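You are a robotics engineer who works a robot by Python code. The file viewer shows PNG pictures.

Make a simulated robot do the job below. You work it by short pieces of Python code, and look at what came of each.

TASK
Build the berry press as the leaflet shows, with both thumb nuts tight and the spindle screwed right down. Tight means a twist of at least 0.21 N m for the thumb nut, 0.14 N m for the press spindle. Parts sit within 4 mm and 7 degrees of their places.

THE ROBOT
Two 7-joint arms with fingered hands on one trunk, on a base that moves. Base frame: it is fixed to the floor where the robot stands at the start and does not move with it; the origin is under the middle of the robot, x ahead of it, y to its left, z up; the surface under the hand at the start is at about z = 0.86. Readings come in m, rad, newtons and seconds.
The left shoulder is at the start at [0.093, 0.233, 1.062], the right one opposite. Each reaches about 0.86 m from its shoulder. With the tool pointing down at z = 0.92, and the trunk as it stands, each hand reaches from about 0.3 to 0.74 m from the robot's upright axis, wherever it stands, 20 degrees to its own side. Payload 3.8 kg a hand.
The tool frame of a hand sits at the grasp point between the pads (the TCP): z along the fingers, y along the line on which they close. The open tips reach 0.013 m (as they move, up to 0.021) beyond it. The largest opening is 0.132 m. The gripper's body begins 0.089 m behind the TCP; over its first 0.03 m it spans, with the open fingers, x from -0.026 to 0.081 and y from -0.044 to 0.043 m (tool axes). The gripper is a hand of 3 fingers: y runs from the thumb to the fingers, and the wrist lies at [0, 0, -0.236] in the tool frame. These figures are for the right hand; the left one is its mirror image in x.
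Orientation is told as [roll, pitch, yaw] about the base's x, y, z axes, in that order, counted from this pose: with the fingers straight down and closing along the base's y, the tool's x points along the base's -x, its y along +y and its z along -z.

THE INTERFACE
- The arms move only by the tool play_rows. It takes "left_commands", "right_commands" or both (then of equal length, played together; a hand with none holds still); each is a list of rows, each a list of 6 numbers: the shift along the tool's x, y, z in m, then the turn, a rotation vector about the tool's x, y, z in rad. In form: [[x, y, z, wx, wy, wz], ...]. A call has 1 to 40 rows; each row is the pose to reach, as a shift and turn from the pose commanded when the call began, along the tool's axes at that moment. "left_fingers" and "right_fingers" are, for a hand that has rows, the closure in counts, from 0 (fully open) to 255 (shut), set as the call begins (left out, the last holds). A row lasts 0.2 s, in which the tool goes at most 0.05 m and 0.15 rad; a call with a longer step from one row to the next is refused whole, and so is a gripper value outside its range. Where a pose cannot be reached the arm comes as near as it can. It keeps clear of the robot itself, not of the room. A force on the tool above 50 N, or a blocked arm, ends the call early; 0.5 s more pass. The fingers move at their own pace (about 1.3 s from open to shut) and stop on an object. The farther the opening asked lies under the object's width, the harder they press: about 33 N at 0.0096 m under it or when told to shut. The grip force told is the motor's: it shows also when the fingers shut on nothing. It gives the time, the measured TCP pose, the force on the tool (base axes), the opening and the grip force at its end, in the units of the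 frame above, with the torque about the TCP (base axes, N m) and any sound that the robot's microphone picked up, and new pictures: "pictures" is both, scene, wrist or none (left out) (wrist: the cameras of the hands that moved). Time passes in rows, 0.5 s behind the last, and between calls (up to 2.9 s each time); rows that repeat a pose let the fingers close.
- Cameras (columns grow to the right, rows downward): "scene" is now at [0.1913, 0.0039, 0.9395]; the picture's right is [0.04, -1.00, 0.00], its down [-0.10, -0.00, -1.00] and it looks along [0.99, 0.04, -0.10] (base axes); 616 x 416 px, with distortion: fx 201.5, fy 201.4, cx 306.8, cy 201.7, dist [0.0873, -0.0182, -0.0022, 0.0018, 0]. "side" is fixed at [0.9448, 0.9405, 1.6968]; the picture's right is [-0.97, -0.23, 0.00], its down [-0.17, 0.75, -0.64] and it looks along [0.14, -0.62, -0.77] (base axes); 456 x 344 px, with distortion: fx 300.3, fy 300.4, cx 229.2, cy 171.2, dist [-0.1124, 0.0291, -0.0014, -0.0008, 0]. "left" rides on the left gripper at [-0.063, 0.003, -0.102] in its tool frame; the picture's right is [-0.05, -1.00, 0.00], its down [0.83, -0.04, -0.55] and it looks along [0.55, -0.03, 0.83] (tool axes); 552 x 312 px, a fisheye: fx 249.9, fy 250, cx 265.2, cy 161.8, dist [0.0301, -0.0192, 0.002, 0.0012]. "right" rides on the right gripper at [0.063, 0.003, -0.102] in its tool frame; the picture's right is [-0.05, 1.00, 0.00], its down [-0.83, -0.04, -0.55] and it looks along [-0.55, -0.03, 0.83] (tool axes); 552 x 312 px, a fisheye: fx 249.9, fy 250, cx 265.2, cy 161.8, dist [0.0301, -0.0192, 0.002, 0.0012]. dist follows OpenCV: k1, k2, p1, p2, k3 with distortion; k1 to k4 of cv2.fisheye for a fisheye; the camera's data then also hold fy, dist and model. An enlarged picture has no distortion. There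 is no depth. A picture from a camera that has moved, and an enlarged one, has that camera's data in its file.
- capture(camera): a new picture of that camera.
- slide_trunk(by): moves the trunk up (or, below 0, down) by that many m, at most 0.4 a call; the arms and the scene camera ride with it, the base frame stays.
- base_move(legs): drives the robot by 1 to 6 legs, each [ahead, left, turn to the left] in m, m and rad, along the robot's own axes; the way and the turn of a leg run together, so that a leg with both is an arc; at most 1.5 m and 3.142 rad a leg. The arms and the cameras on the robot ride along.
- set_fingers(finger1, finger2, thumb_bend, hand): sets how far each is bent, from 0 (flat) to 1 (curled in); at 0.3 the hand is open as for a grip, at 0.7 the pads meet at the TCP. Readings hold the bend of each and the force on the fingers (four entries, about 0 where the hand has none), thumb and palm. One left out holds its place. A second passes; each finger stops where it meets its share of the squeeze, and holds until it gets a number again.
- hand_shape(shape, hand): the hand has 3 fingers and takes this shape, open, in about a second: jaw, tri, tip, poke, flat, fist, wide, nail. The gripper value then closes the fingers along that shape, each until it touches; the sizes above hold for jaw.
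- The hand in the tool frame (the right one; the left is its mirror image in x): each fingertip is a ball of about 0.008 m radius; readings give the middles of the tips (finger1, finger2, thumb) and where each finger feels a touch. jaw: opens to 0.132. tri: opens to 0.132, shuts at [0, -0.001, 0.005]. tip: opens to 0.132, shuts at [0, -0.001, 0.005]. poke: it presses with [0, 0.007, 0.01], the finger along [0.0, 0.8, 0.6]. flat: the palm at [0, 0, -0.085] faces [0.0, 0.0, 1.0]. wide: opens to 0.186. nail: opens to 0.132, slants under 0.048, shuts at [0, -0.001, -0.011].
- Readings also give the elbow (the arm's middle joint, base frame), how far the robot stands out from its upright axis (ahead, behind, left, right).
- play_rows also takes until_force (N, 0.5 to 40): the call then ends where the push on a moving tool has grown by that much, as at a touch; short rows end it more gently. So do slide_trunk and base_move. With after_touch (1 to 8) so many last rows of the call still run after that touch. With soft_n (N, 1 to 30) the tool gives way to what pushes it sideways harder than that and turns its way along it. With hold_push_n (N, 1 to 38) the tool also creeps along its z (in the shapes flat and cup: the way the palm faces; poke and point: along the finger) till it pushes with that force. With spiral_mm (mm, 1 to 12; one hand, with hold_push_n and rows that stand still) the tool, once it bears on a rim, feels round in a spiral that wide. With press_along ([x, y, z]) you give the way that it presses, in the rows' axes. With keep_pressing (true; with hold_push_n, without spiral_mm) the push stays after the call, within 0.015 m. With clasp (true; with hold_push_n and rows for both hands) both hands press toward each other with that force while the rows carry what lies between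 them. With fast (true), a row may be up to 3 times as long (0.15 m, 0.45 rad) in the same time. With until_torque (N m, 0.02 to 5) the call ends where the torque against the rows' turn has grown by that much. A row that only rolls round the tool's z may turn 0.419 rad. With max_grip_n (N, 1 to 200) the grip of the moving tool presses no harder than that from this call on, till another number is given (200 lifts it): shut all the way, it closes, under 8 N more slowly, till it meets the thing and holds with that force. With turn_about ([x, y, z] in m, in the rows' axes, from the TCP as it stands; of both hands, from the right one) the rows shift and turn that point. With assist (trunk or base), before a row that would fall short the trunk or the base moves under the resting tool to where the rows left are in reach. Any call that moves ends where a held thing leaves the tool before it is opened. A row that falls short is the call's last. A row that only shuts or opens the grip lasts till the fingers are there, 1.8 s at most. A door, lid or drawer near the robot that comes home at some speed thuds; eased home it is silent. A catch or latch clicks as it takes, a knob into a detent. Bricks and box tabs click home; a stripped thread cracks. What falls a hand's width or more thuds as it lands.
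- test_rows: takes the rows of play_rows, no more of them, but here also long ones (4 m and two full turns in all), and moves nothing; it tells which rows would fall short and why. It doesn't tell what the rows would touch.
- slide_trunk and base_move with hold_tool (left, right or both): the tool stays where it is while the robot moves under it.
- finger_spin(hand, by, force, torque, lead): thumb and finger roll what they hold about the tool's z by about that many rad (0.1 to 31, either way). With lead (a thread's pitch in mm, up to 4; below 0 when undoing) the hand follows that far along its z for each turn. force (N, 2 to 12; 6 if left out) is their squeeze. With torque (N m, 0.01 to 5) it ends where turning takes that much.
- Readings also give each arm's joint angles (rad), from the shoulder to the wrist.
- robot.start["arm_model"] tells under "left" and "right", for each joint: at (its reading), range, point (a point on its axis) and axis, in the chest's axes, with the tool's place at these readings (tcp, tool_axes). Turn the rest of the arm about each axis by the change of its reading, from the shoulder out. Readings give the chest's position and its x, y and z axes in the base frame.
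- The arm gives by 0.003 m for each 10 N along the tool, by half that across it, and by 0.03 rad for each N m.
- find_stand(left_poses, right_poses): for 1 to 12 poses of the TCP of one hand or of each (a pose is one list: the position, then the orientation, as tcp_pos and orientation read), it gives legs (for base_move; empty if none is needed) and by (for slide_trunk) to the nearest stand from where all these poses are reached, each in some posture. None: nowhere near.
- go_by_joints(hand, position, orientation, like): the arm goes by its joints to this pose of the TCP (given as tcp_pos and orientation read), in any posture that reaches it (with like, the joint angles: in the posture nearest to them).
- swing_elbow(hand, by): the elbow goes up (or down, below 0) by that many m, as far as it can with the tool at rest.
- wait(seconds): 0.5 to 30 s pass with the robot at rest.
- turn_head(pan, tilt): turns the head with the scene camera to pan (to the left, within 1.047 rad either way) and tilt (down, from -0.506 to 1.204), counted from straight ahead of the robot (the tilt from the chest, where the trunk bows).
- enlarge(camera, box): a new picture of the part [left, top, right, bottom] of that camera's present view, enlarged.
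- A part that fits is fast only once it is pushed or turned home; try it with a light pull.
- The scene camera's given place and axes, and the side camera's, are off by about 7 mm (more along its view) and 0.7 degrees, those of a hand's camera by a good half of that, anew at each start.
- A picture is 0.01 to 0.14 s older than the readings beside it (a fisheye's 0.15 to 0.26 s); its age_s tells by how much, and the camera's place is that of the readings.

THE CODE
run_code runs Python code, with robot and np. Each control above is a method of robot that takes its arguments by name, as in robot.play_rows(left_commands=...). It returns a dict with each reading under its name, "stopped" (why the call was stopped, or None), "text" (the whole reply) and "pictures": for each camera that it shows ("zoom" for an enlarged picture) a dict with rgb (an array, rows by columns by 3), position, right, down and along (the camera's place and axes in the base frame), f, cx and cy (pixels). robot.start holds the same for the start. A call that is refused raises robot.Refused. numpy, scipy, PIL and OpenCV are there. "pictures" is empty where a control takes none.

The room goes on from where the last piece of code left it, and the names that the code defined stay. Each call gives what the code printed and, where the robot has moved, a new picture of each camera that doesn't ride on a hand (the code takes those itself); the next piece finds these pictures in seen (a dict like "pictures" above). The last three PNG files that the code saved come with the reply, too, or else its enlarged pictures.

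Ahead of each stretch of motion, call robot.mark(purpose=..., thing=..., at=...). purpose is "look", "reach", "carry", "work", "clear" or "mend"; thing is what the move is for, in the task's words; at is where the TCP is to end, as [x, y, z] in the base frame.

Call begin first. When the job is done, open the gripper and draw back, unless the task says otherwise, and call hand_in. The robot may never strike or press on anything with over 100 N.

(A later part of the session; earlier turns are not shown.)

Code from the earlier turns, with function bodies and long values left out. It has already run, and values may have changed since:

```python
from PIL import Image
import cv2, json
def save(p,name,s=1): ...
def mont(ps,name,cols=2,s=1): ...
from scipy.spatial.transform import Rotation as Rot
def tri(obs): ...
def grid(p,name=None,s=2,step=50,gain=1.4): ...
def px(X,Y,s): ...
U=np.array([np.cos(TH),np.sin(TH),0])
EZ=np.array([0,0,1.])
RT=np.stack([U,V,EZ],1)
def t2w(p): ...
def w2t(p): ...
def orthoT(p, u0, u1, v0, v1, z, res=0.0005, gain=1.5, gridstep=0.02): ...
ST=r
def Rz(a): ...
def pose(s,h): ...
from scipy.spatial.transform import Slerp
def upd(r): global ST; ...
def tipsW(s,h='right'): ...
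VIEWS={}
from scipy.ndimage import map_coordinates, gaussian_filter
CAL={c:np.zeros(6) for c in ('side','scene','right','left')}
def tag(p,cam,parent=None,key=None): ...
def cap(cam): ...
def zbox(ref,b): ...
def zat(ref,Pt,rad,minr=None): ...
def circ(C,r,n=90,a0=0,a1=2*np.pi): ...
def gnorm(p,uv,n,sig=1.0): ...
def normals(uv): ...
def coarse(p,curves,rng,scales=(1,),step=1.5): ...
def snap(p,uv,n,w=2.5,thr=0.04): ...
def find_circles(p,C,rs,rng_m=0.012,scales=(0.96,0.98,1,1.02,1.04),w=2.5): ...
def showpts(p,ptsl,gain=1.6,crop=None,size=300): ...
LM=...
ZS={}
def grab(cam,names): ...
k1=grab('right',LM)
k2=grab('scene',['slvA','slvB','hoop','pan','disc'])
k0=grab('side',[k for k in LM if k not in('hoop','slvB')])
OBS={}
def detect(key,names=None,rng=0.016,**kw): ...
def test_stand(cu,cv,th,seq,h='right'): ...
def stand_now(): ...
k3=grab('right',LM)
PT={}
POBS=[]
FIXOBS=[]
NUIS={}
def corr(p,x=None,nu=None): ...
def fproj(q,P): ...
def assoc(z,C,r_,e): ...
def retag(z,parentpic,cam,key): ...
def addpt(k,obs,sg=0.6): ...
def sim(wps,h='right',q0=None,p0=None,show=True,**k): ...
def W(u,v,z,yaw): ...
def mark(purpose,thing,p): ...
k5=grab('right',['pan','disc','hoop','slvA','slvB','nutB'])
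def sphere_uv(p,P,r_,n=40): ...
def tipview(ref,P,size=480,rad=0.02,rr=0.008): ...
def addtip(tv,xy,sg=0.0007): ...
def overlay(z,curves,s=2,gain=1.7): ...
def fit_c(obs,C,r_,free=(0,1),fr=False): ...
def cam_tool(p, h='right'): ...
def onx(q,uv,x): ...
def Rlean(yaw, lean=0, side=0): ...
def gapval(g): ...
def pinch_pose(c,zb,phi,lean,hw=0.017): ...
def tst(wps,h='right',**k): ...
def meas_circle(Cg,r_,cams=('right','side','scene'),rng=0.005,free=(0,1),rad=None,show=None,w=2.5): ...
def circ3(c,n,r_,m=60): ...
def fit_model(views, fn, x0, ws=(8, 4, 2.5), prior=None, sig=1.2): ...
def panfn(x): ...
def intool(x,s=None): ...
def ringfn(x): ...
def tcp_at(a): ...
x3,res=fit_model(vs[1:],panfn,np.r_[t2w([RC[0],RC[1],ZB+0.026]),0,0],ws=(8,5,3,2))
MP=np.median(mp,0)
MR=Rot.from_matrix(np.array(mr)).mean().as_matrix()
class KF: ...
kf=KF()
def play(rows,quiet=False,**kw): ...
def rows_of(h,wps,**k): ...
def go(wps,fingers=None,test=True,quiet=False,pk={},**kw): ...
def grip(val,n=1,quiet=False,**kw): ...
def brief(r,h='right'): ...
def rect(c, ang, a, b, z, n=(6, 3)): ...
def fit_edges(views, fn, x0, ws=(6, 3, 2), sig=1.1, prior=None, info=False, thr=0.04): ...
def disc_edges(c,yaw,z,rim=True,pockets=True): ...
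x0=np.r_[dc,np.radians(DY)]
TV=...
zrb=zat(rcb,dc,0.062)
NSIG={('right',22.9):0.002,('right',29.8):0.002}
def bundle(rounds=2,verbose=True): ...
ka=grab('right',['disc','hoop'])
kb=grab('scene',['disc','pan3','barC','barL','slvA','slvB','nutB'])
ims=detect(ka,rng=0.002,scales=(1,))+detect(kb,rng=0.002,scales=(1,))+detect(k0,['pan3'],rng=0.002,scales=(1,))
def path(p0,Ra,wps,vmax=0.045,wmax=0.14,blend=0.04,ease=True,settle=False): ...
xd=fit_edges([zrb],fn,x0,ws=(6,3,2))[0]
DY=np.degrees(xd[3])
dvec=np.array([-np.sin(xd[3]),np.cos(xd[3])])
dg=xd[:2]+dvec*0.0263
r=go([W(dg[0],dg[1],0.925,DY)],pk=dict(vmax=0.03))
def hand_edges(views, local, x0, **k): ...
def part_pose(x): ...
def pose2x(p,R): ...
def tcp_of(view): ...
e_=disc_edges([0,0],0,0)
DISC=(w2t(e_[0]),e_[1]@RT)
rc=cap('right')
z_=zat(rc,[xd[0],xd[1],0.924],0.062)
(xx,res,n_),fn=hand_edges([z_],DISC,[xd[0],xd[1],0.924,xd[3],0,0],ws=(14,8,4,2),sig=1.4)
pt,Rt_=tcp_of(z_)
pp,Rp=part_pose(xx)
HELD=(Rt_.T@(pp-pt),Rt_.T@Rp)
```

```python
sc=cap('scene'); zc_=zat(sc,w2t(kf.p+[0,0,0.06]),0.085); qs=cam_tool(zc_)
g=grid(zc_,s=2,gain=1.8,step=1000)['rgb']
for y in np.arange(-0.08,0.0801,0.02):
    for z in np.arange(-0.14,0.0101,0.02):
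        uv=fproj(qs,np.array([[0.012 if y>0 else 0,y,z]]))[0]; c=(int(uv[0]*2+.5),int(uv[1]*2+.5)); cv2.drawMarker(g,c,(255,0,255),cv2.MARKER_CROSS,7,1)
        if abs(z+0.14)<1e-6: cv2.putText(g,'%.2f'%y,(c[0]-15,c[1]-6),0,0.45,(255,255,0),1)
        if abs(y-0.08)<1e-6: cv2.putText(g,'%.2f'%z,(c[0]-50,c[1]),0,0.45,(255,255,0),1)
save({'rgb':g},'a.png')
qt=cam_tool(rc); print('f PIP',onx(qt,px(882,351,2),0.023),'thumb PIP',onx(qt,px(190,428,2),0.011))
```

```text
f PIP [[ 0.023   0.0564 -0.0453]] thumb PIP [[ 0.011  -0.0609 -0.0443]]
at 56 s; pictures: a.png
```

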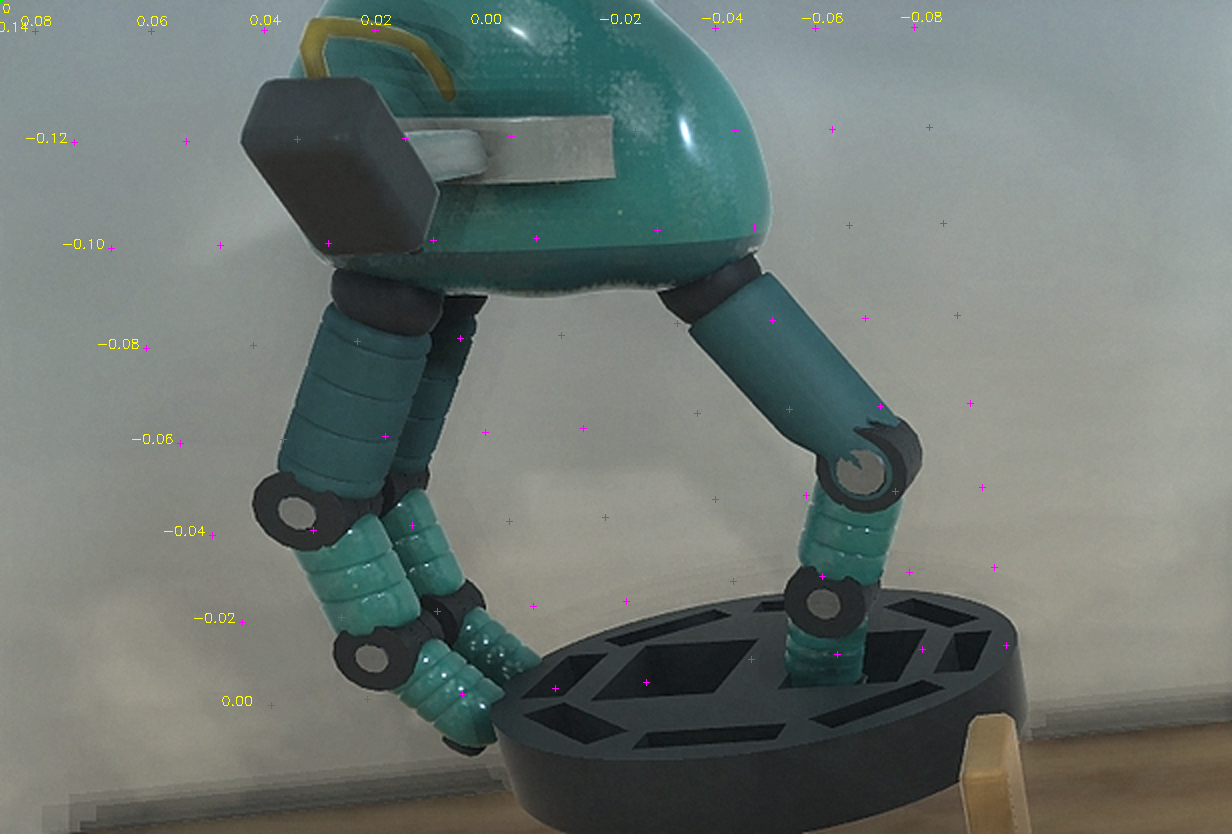

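```python
YAW0=-0.45
def tcp_for(x):
    pp,Rp=part_pose(x); R=Rp@HELD[1].T; return pp-R@HELD[0],R
tl=np.radians(3.5)
xh_=np.array([0.4135,0.2855,0.945,np.radians(YAW0),tl,0]); Ph,Rh=tcp_for(xh_); print(w2t(Ph),-Rh[:,2]@RT)
wps=[W(0.41,0.76,1.03,DY),W(0.405,0.55,1.105,-2),(Ph+[0,0,1.105-Ph[2]],Rh),(Ph,Rh)]
pk=dict(vmax=0.04,blend=0.025,settle=True)
sim(wps,**pk); r=go(wps,pk=pk)
rc=cap('right'); sd=cap('side'); sc=cap('scene'); save(grid(rc,s=2),'a.png')
vs=[zat(rc,[0.414,0.286,0.905],0.085),zat(sd,[0.414,0.286,0.92],0.095),zat(sc,[0.414,0.286,0.92],0.075)]
mont([grid(z,s=1.1,step=1000) for z in vs],'b.png',3)
```

```text
[0.4134 0.311  0.9476] [-0.0017 -0.0641  0.9979]
sim: min clear 0.096 end clear 0.116 maxerr 0.0001 elbow z 1.272 [ 1.35  1.81 -1.57  1.51  1.95 -1.21 -1.19]
t=60.8 tcp [0.4125 0.3112 0.9472] ori [ 3.7  0.1 -0.4] F [ 0.1 -0.2 -1.4] Tq [ 0.01 -0.02 -0.01] gap 0.0579 grip 21.4 elb z 1.270 q7 -1.18 leaf 0.116
   cmdT [0.413  0.311  0.9475] innov mm [-0.9  0.3 -0.4] mrad [-0.1  3.6 -4.2]
at 61 s; pictures: scene, side, a.png
```

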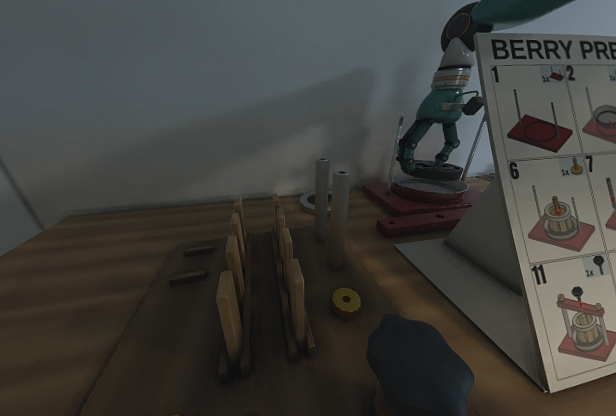

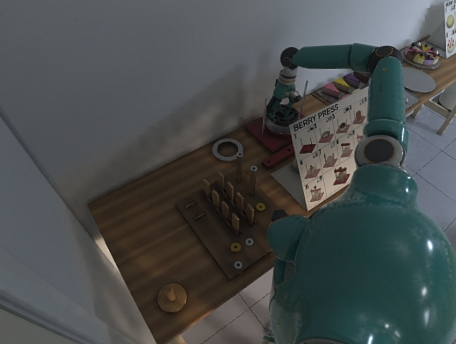

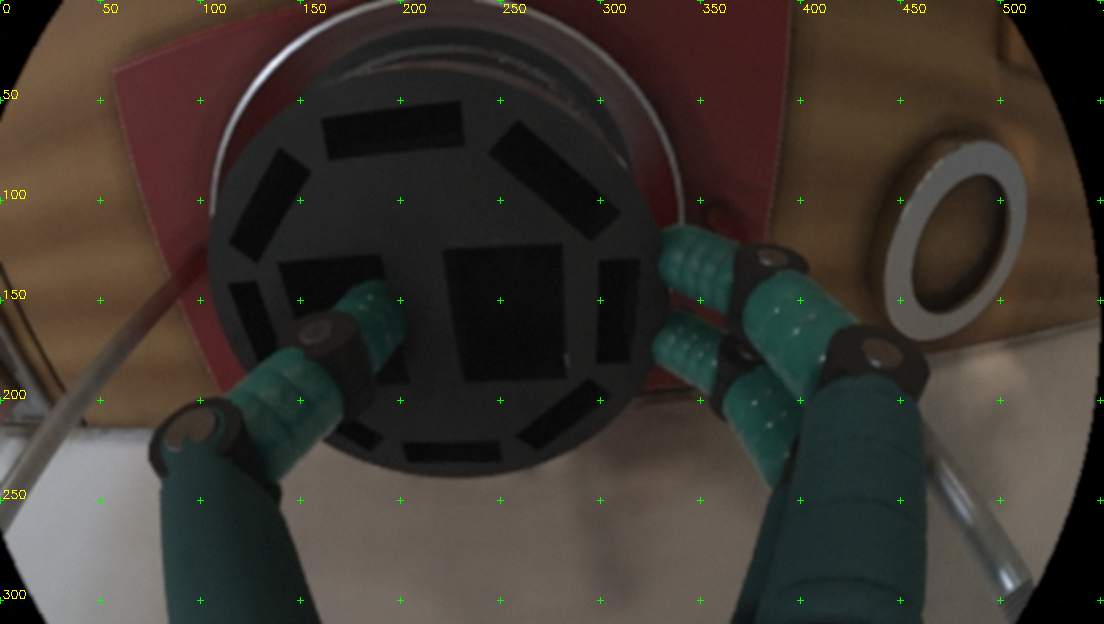

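```python
def mont(ps,name,cols=2,s=1):
    ims=[np.asarray(p['rgb']) for p in ps]; cols=min(cols,len(ims))
    h=max(i.shape[0] for i in ims); w=max(i.shape[1] for i in ims); rows=(len(ims)+cols-1)//cols
    M=np.zeros((rows*h,cols*w,3),np.uint8)
    for k,i in enumerate(ims): M[(k//cols)*h:(k//cols)*h+i.shape[0],(k%cols)*w:(k%cols)*w+i.shape[1]]=i
    im=Image.fromarray(M); s=min(s,1900/im.width,1900/im.height)
    if s!=1: im=im.resize((int(im.width*s),int(im.height*s)),Image.LANCZOS)
    im.save(name)
def circle_edges(c,rs,n=72,z=None):
    t=np.linspace(0,2*np.pi,n,endpoint=False); Tg=np.c_[-np.sin(t),np.cos(t),0*t]@RT.T
    return np.vstack([circ([c[0],c[1],c[2] if z is None else z[i]],r_,n) for i,r_ in enumerate(rs)]),np.vstack([Tg]*len(rs))
print(ST['chest position'],ST['trunk travel left (down, up)'],sc['pos0'])
for z in vs: print(z['cam'],'pan',fit_edges([z],lambda x:circle_edges([x[0],x[1],0.9052],[0.0769]),[0.413,0.2866],ws=(6,3,2)))
xp=fit_edges(vs,lambda x:circle_edges(x,[0.0769]),[0.413,0.2866,0.9052],ws=(5,3,2)); print(xp); xp=xp[0]
pt,Rt_=tcp_of(vs[0]); x0=pose2x(pt+Rt_@HELD[0],Rt_@HELD[1]); zd_=zat(rc,x0[:3],0.062)
(xx,res,n_),fn=hand_edges([zd_],DISC,x0,ws=(5,3,2)); print('disc hand',xx[:3],np.degrees(xx[3:]),res)
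(xe,res,n_),fn=hand_edges(vs[1:],DISC,xx,ws=(3,2,2),prior=[.003]*3+[.01]*3); print('disc ext',xe[:3],np.degrees(xe[3:]),res)
# ridge of the pan from the first overhead view
pc=LM['pan'][0]; zz=[ZS[k5]['pan'],ZS[k0]['pan'],ZS[k2]['pan'],ZS[k1]['pan']]
xr_=fit_edges(zz,lambda x:circle_edges([pc[0],pc[1],x[0]],[x[1],x[2]]),[0.867,0.0605,0.063],ws=(3,2,1.5),sig=0.8); print('ridge',xr_)
mont([overlay(z,[circle_edges(xp,[0.0769])[0],fn(xx)[0]],1.1) for z in vs]+[overlay(z,[circle_edges([pc[0],pc[1],xr_[0][0]],xr_[0][1:])[0]],1.1) for z in zz[:3]],'a.png',3)
```

```text
[0.7346, 0.6806, 1.1847] [-0.481, 0.001] [0.9143 0.5652 1.0776]
right pan (array([0.4135, 0.286 ]), 0.23, 32)
side pan (array([0.4127, 0.2865]), 0.249, 41)
scene pan (array([0.4122, 0.2871]), 0.132, 46)
(array([0.4134, 0.2859, 0.9045]), 0.192, 125)
disc hand [0.4113 0.2854 0.9438] [-0.6152  3.6764  0.3473] 0.071
disc ext [0.4145 0.2842 0.9429] [-0.6564  3.3201  0.121 ] 0.182
ridge (array([0.8667, 0.0598, 0.0622]), 0.268, 473)
at 61 s; pictures: a.png
```

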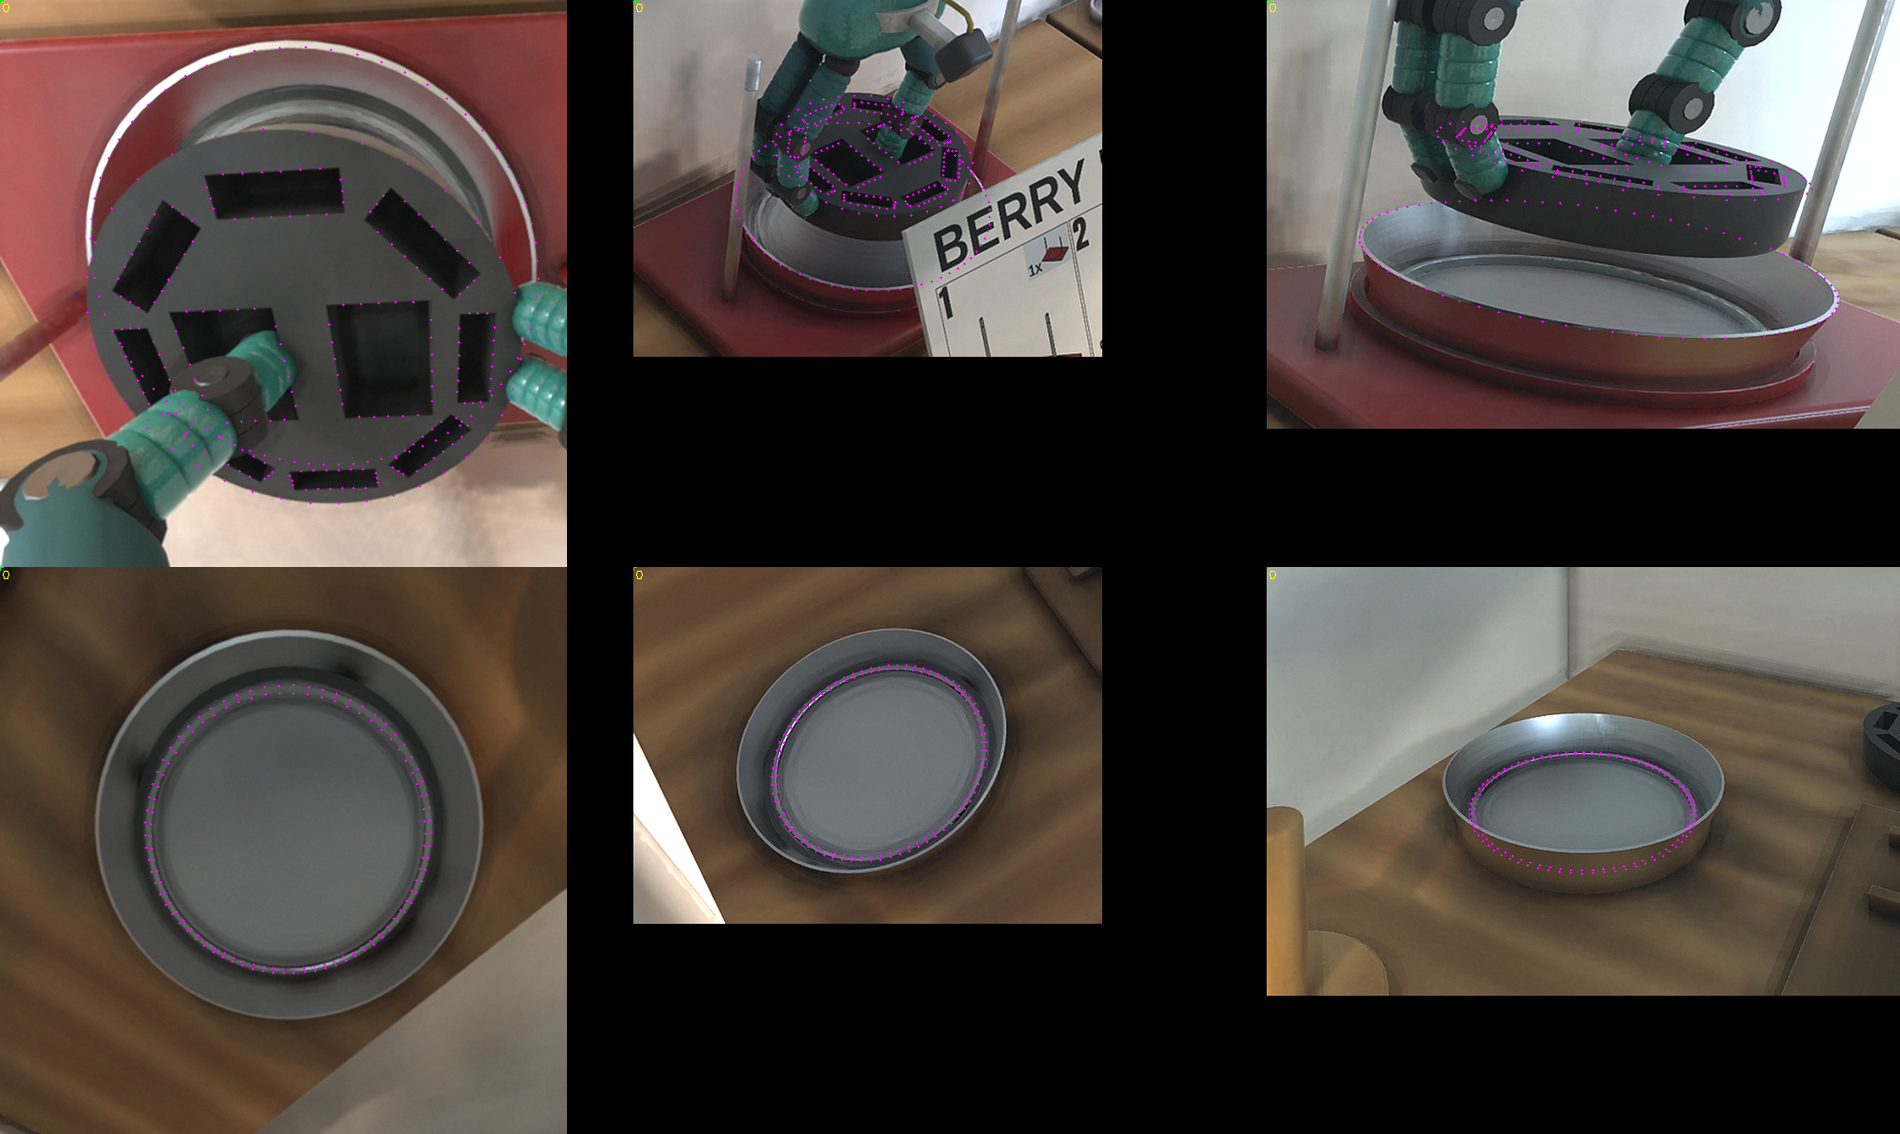

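```python
print(fit_edges([ZS[k5]['pan']],lambda x:circle_edges([x[0],x[1],LM['pan'][0][2]],[x[2],x[3]]),[pc[0],pc[1],0.077,0.0754],ws=(2,1.5,1.5),sig=0.7))
zp_=zbox(rc,[95,0,355,125])
for u0 in (0.4105,0.4115): 
    xa=fit_edges([zp_],lambda x:circle_edges([x[0],x[1],0.9050],[0.077,0.0753],n=144),[u0,0.2865],ws=(3,2,1.5),sig=0.8); print(xa)
zs_=zat(sd,[0.414,0.286,0.92],0.08)
xb=fit_edges([zs_,vs[2]],lambda x:circle_edges([x[0],x[1],0.9050],[0.077,0.0753],n=144),[0.4128,0.2866],ws=(2,1.5,1.5),sig=0.7); print('ext pan',xb)
for z in (zs_,vs[2]):
    o=fit_edges([z],lambda x:hand_edges.__defaults__ or (lambda R:(t2w([x[0],x[1],0.9436])+DISC[0]@R.T,DISC[1]@R.T))(part_pose(xx)[1]),[0.413,0.2855],ws=(4,3,2)); print(z['cam'],'disc',o)
tw=tipsW(ST)
mont([overlay(zp_,[circle_edges([*xa[0],0.905],[0.077,0.0753])[0]],1.5),tipview(sc,tw[0],400),tipview(sc,tw[1],400),tipview(sd,tw[0],400)],'a.png',4)
```

```text
(array([0.2583, 0.9567, 0.0772, 0.0756]), 0.095, 128)
(array([0.4106, 0.2861]), 0.228, 123)
(array([0.4112, 0.2865]), 0.181, 98)
ext pan (array([0.4131, 0.286 ]), 0.254, 370)
side disc (array([0.4139, 0.2849]), 0.16, 188)
scene disc (array([0.4171, 0.2811]), 0.272, 180)
at 61 s; pictures: a.png
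```

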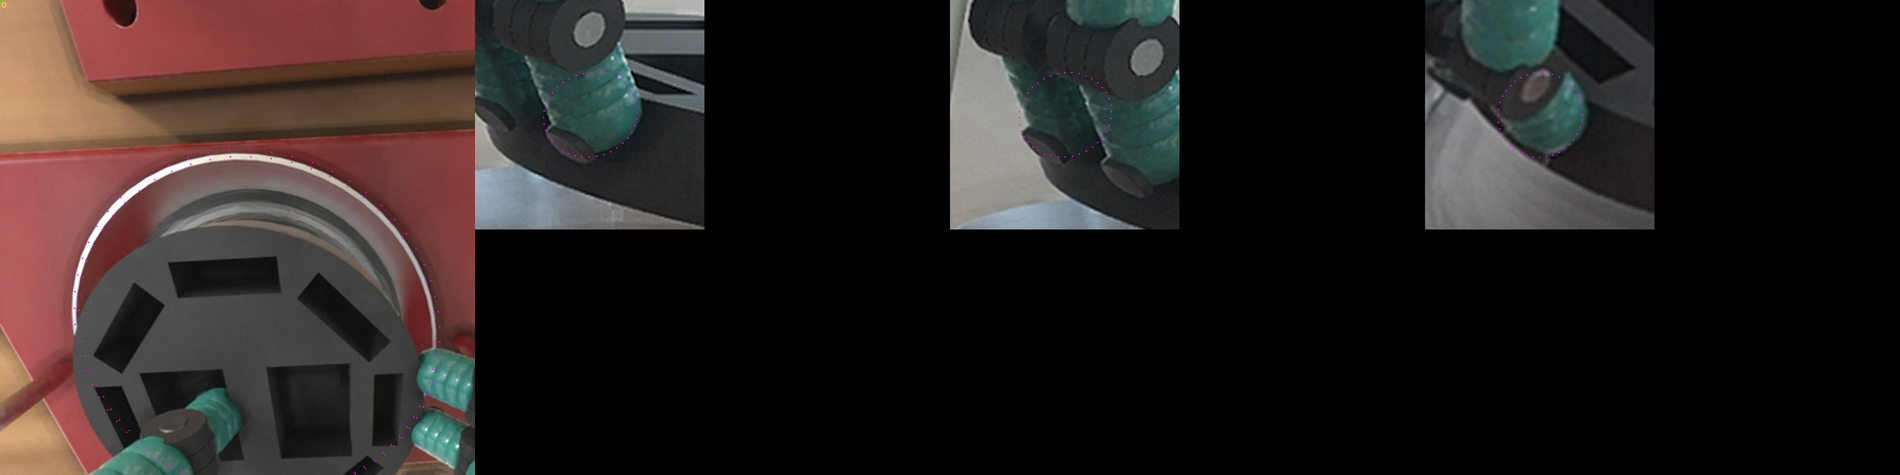

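```python
from scipy.optimize import minimize
def gray(z):
    if ('gr',) not in z: z[('gr',)]=gaussian_filter(np.sqrt(np.asarray(z['rgb']).astype(float).mean(2)+4),0.7)
    return z[('gr',)]
def samp(z,q,P): uv=fproj(q,P); return map_coordinates(gray(z),[uv[:,1],uv[:,0]],order=1,mode='nearest')
def rimfit(z,c,r_=0.0764,d=0.0017,rng=0.004):
    q=corr(z)
    def sc_(x):
        a,b,e=[samp(z,q,circ([x[0],x[1],c[2]],rr,180)) for rr in (r_,r_-d,r_+d)]
        return -np.clip(np.minimum(a-b,a-e),0,1.5).mean()
    G=[(c[0]+i,c[1]+j) for i in np.arange(-rng,rng,0.0004) for j in np.arange(-rng,rng,0.0004)]
    g=min(G,key=sc_); o=minimize(sc_,g,method='Nelder-Mead',options=dict(xatol=2e-5,fatol=1e-5,initial_simplex=np.array(g)+[[0,0],[3e-4,0],[0,3e-4]]))
    return o.x,round(-o.fun,3)
for z in (zp_,vs[0],zs_,vs[2]): print(z['cam'],rimfit(z,[0.412,0.286,0.9050]))
```

```text
right (array([0.4122, 0.2849]), np.float64(0.685))
right (array([0.4123, 0.2849]), np.float64(0.684))
side (array([0.4132, 0.2856]), np.float64(0.439))
scene (array([0.4137, 0.2856]), np.float64(0.482))
at 61 s; pictures: none, as the robot has not moved
```

```python
p0,Ra=kf.p.copy(),kf.R.copy(); D=lambda du,dv,dz: RT@np.array([du,dv,dz])
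r=go([(p0+D(0.0007,-0.0018,-0.018),Ra),(p0+D(0.0007,-0.0018,-0.0425),Ra)],pk=dict(vmax=0.005,blend=0.003,ease=False),until_force=3); print(r['right_finger forces'],(kf.p-p0)@RT)
def look3(c,rad,name='a.png',cams=('right','side','scene'),s=1.1,gain=1.7,cur=None):
    global rc,sd,sc
    out=[]
    for cam in cams:
        ref=cap(cam)
        if cam=='right': rc=ref
        elif cam=='side': sd=ref
        else: sc=ref
        z=zat(ref,c,rad)
        if z is not None: out.append(z)
    if name: mont([overlay(z,cur or [],s*(1.35 if z['cam']=='side' else 1),gain) for z in out],name,3)
    return out
vs=look3([0.413,0.286,0.905],0.075)
pt,Rt_=tcp_of(rc); x0=pose2x(pt+Rt_@HELD[0],Rt_@HELD[1])
(xx,res,n_),fn=hand_edges([vs[0]],DISC,x0,ws=(6,3,2)); print('disc hand',xx[:3],np.degrees(xx[3:]),res)
for z in vs: print(z['cam'],rimfit(z,[0.413,0.285,0.9050]))
```

```text
t=63.4 tcp [0.4143 0.3094 0.9111] ori [ 4.  -0.6 -0.4] F [-0.5 -0.  -2.2] Tq [ 0.03 -0.02 -0.04] gap 0.0579 grip 21.4 elb z 1.263 q7 -1.19 leaf 0.098
   > stopped in row 9 (right hand): the force on the tool changed by as much as was asked; the commanded pose now lies on the row's line, as far along as the tool got
   cmdT [0.4138 0.3092 0.9116] innov mm [0.6 0.1 0.7] mrad [  4.8 -10.   -3.4]
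[10.3, 10.7, 0.0, 0.0, 21.2, 0.0] [ 0.0007 -0.0018 -0.0359]
disc hand [0.4133 0.2836 0.9072] [-0.7503  3.5977 -0.3517] 0.086
right (array([0.4122, 0.2858]), np.float64(0.595))
side (array([0.4132, 0.2859]), np.float64(0.539))
scene (array([0.4134, 0.2862]), np.float64(0.724))
at 63 s; pictures: scene, side, a.png
```

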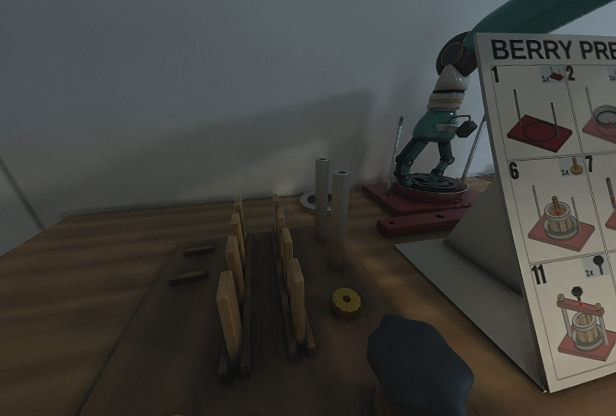

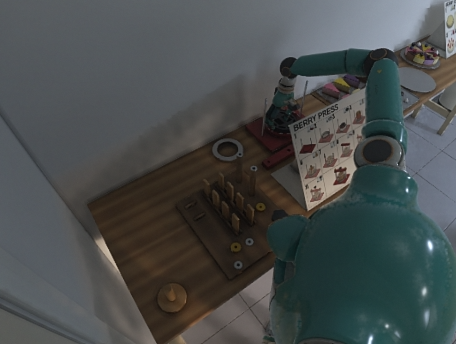

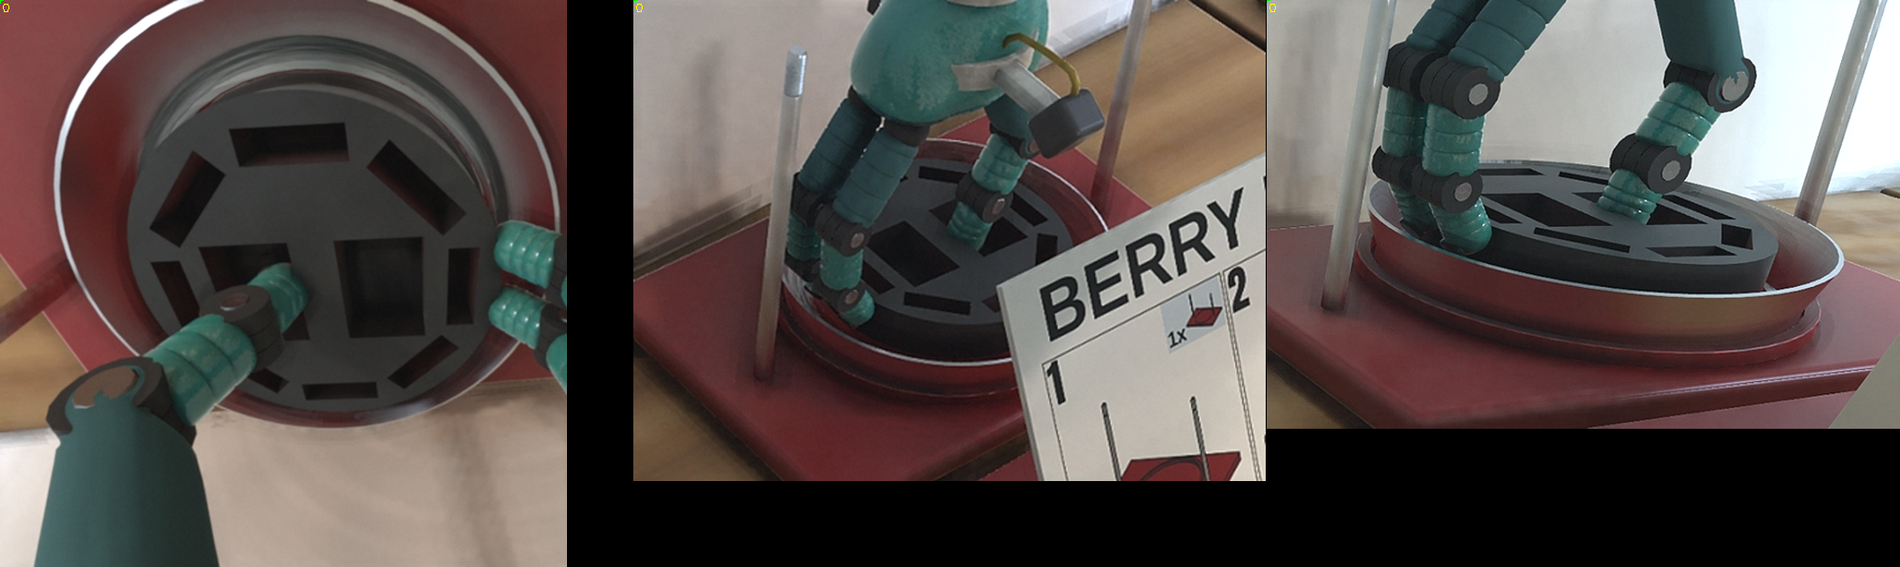

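```python
p0,Ra=kf.p.copy(),kf.R.copy(); pp,Rp=p0+Ra@HELD[0],Ra@HELD[1]; hinge=pp+Rp@[0,-0.0584,-0.021]
Rr_=Rot.from_rotvec(-U*np.radians(3.3)).as_matrix()
r=go([(hinge+Rr_@(p0-hinge)+D(-0.0008,0.0003,-0.001),Rr_@Ra)],pk=dict(vmax=0.0016,ease=False),until_force=2.5); print(r['right_finger forces'],r['right_bend'])
r=upd(robot.set_fingers(thumb_bend=0.475,hand='right')); kf.update(r); brief(r); print(r['right_finger forces'],r['right_bend'],r['right_fingertips'])
vs=look3([0.413,0.286,0.905],0.075)
(xx,res,n_),fn=hand_edges([vs[0]],DISC,[0.4125,0.285,0.902,np.radians(-0.7),0,0],ws=(12,6,3,2)); print('disc hand',xx[:3],np.degrees(xx[3:]),res)
```

```text
t=64.6 tcp [0.4143 0.3109 0.9074] ori [ 0.9 -0.9 -0.4] F [-0.1 -1.2 -0.9] Tq [0.09 0.02 0.04] gap 0.0579 grip 20.9 elb z 1.262 q7 -1.12 leaf 0.097
   cmdT [0.4131 0.311  0.9065] innov mm [ 1.3 -0.1  1.6] mrad [  8.7 -13.3  -3.2]
[12.1, 11.7, 0.0, 0.0, 21.7, 0.0] [0.52, 0.52, 0.52]
t=65.8 tcp [0.4147 0.3121 0.9077] ori [ 0.6 -0.9 -0.4] F [ 0.2 -1.6  0.4] Tq [ 0.04  0.01 -0.02] gap 0.0681 grip 1.8 elb z 1.260 q7 -1.12 leaf 0.098
[2.2, 1.4, 0.1, 0.0, 0.1, 0.1] [0.52, 0.52, 0.48] [[0.0115, 0.0374, 0.0051], [-0.0123, 0.0372, 0.005], [0.0003, -0.0452, 0.0041]]
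disc hand [0.4123 0.2835 0.9041] [ 0.0697  0.3897 -2.0538] 0.092
at 66 s; pictures: scene, side, a.png
```

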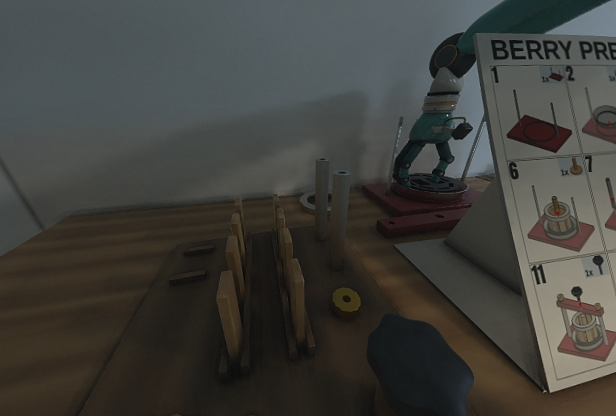

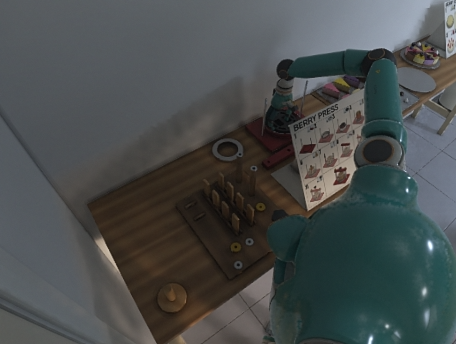

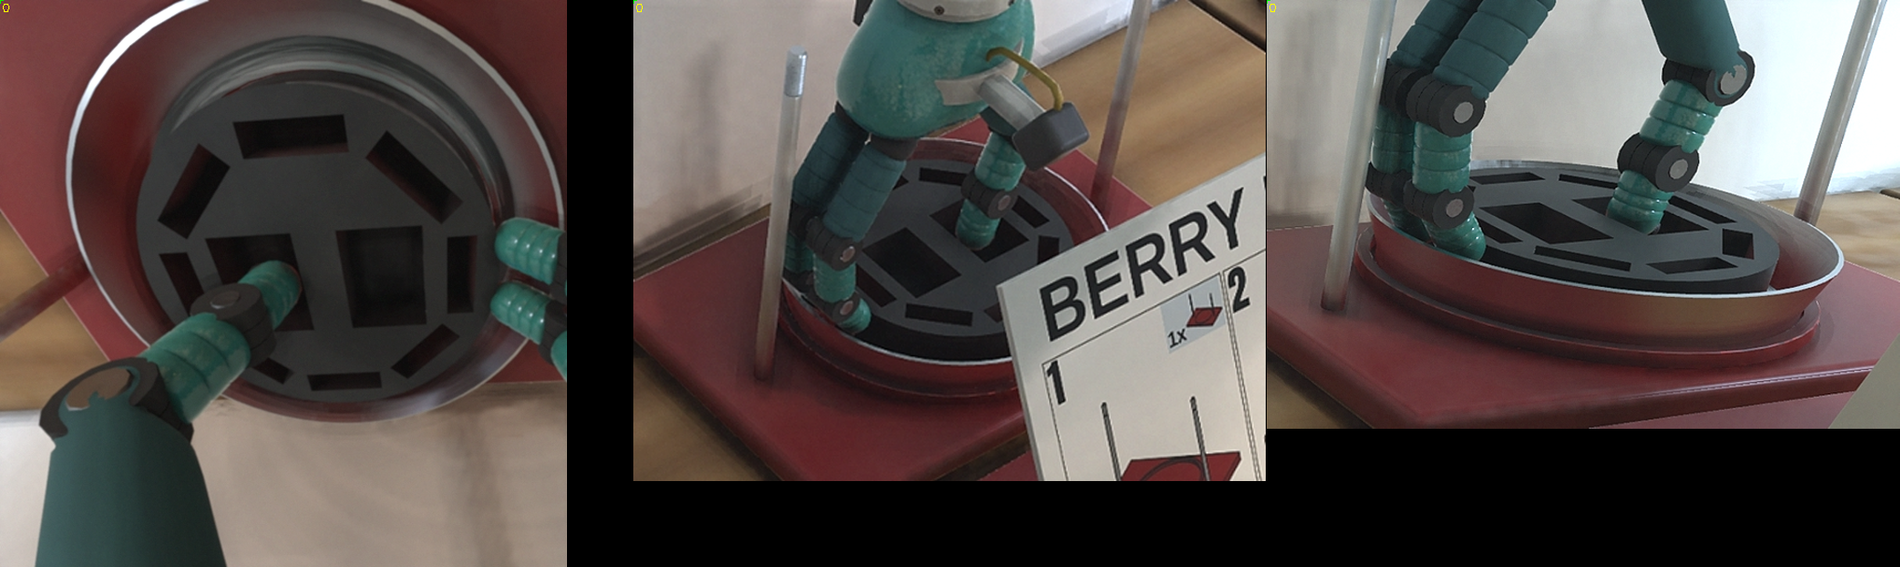

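```python
mark('clear','slotted disc',[0.413,0.309,0.94])
p0,Ra=kf.p.copy(),kf.R.copy()
r=go([(p0+D(0,0.0008,0.012),Ra),(p0+D(0,-0.003,0.035),Ra)],pk=dict(vmax=0.012,blend=0.004,settle=True))
vs=look3([0.413,0.286,0.905],0.075)
(xx,res,n_),fn=hand_edges([vs[0]],DISC,[0.4125,0.285,0.903,np.radians(-0.2),0,-0.015],ws=(10,6,3,2)); print('disc hand',xx[:3],np.degrees(xx[3:]),res)
(xe,res,n_),fn=hand_edges(vs[1:],DISC,xx,ws=(5,3,2)); print('disc ext',xe[:3],np.degrees(xe[3:]),res)
for z in vs: print(z['cam'],rimfit(z,[0.413,0.285,0.9050]))
```

```text
KF reset [ 0.002   0.0014 -0.0062 -0.0044 -0.0054  0.0003]
t=68.3 tcp [0.4139 0.3105 0.9357] ori [ 0.5 -0.7 -0.2] F [ 0.  -0.6 -0.3] Tq [-0.01  0.02 -0.02] gap 0.0702 grip 0.0 elb z 1.263 q7 -1.12 leaf 0.110
   cmdT [0.4139 0.3105 0.9357] innov mm [ 0.6  2.4 -6.2] mrad [ 0.3 -7.   0.3]
disc hand [0.4128 0.2837 0.9015] [0.2466 0.0156 0.077 ] 0.087
disc ext [0.4136 0.2844 0.9029] [ 0.2615 -0.0662 -0.0445] 0.113
right (array([0.4132, 0.2857]), np.float64(0.615))
side (array([0.4132, 0.2853]), np.float64(0.661))
scene (array([0.4136, 0.2855]), np.float64(0.764))
at 68 s; pictures: scene, side, a.png
```

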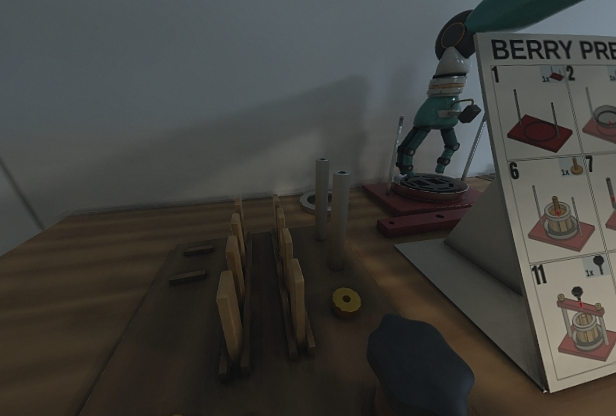

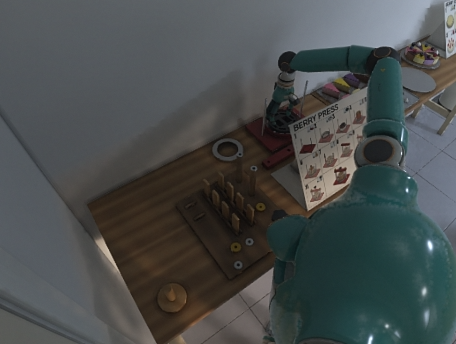

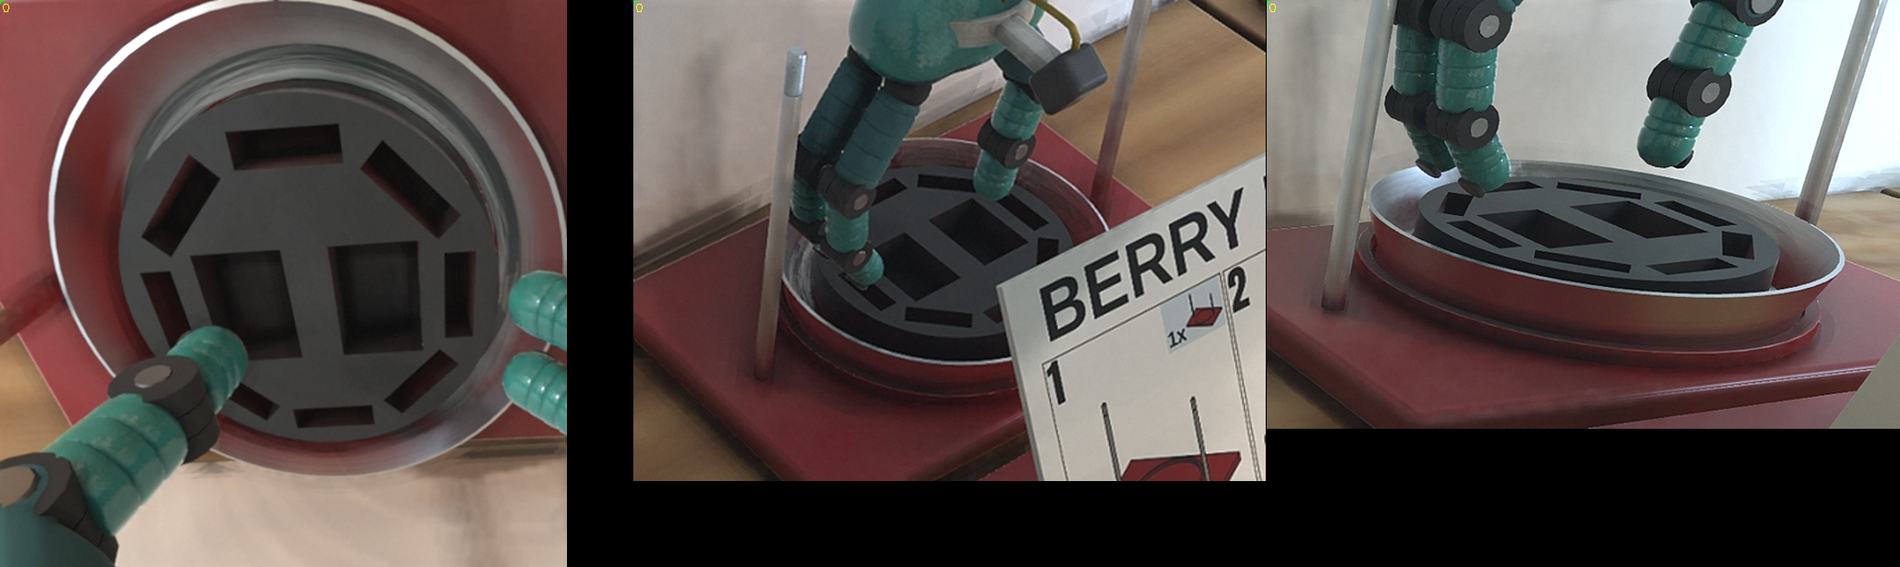

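```python
print([l for l in r['text'].split('\n') if l.startswith(('right_joint','trunk','chest','right_tcp','right_elb'))], tcp_of(rc)[0],pose(r,'right')[0])
DISCX=xe.copy()
zs=zat(sd,[0.22,0.68,0.91],0.12); zc_=zat(sc,[0.2,0.68,0.915],0.075)
h1=VIEWS['h1']; hv=tag(h1['pic'],'right',key=k1); 
mont([grid(zs,s=2),grid(zc_,s=1.6)],'a.png',2)
```

```text
['right_tcp_pos: [0.9654, 0.0191, 0.9357]', 'right_joint angles: [1.307, 1.78, -1.552, 1.531, 1.871, -1.197, -1.119]', 'right_elbow: [0.6954, 0.1253, 1.2634]', 'trunk travel left (down, up): [-0.484, -0.002]', 'chest position: [0.7346, 0.6808, 1.1847]', 'chest axes: [[0.961, -0.2541, -0.1092], [0.2557, 0.9668, 0.0], [0.1056, -0.0279, 0.994]]'] [0.9634 0.0191 0.9366] [0.9654 0.0191 0.9357]
at 68 s; pictures: a.png
```

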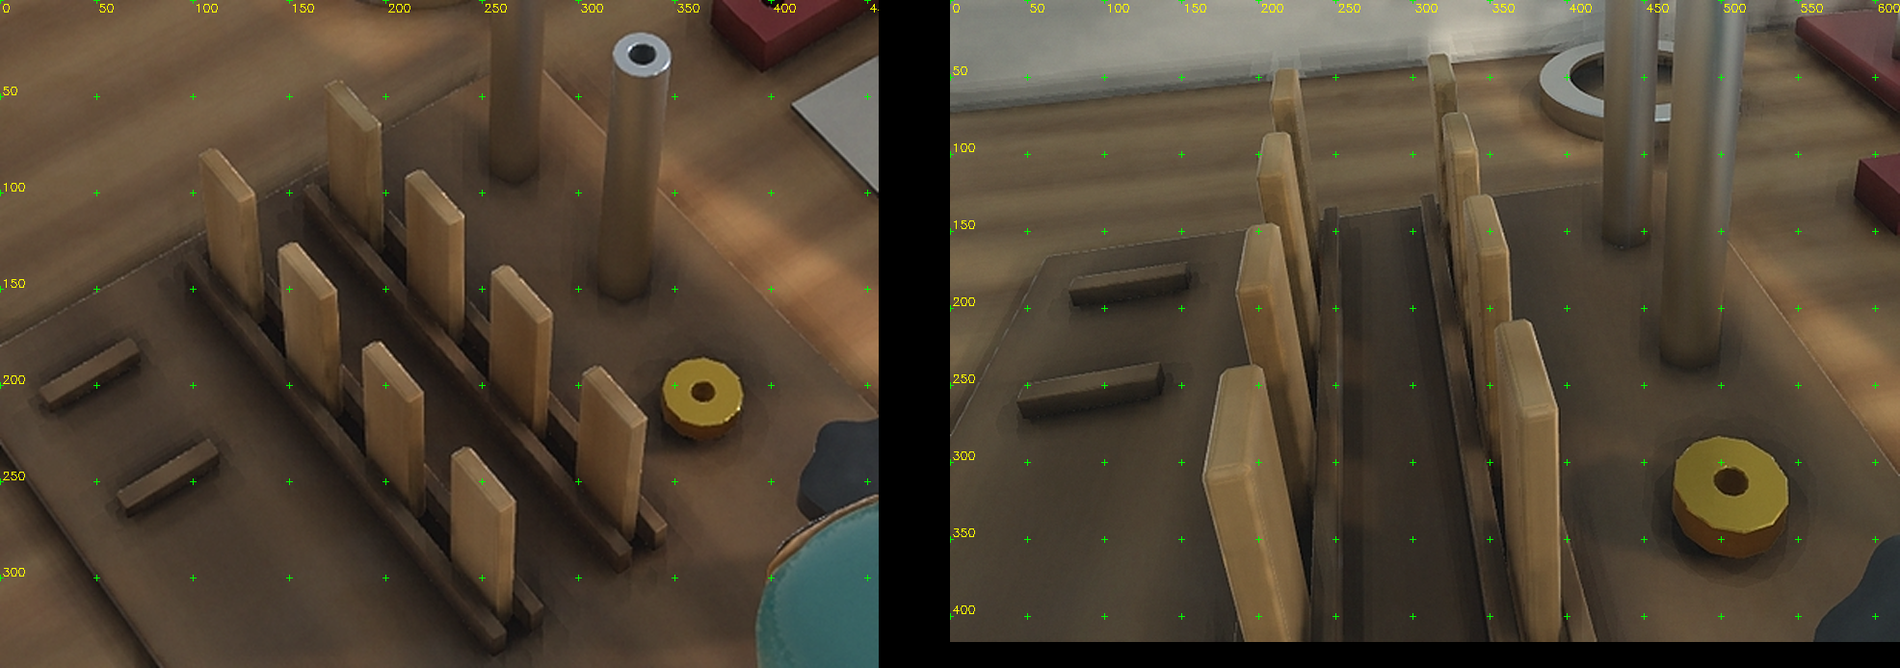

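```python
r=upd(robot.wait(seconds=0.5)); brief(r); print(w2t(tcp_of(cap('right'))[0]))
sc_=1900/1972
def pa(X,Y): return px(X/sc_,Y/sc_,2)
def pb(X,Y): return px(X/sc_-986,Y/sc_,1.6)
X,e=tri([(corr(zs),pa(483,477)),(corr(zc_),pb(1234,417))]); print(w2t(X),e)
X,e=tri([(corr(zs),pa(613,396)),(corr(zc_),pb(1529,365))]); print(w2t(X),e)
ZT=w2t(X)[2]
mont([orthoT(corr(z),0.11,0.34,0.63,0.74,ZT,0.00025,gain=2,gridstep=0.01) for z in (zs,zc_)],'a.png',2)
```

```text
t=68.8 tcp [0.4139 0.3106 0.9358] ori [ 0.5 -0.7 -0.2] F [-0.3  0.2  0.3] Tq [ 0.01 -0.01 -0.03] gap 0.0702 grip 0.1 elb z 1.263 q7 -1.12 leaf 0.110
[0.4124 0.3093 0.9368]
[0.1422 0.716  0.9499] [np.float64(0.00040198019799192334), np.float64(0.00040198019799190577)]
[0.144  0.6602 0.9477] [np.float64(0.0002738368121250222), np.float64(0.0002738368121249642)]
at 69 s; pictures: scene, side, a.png
```

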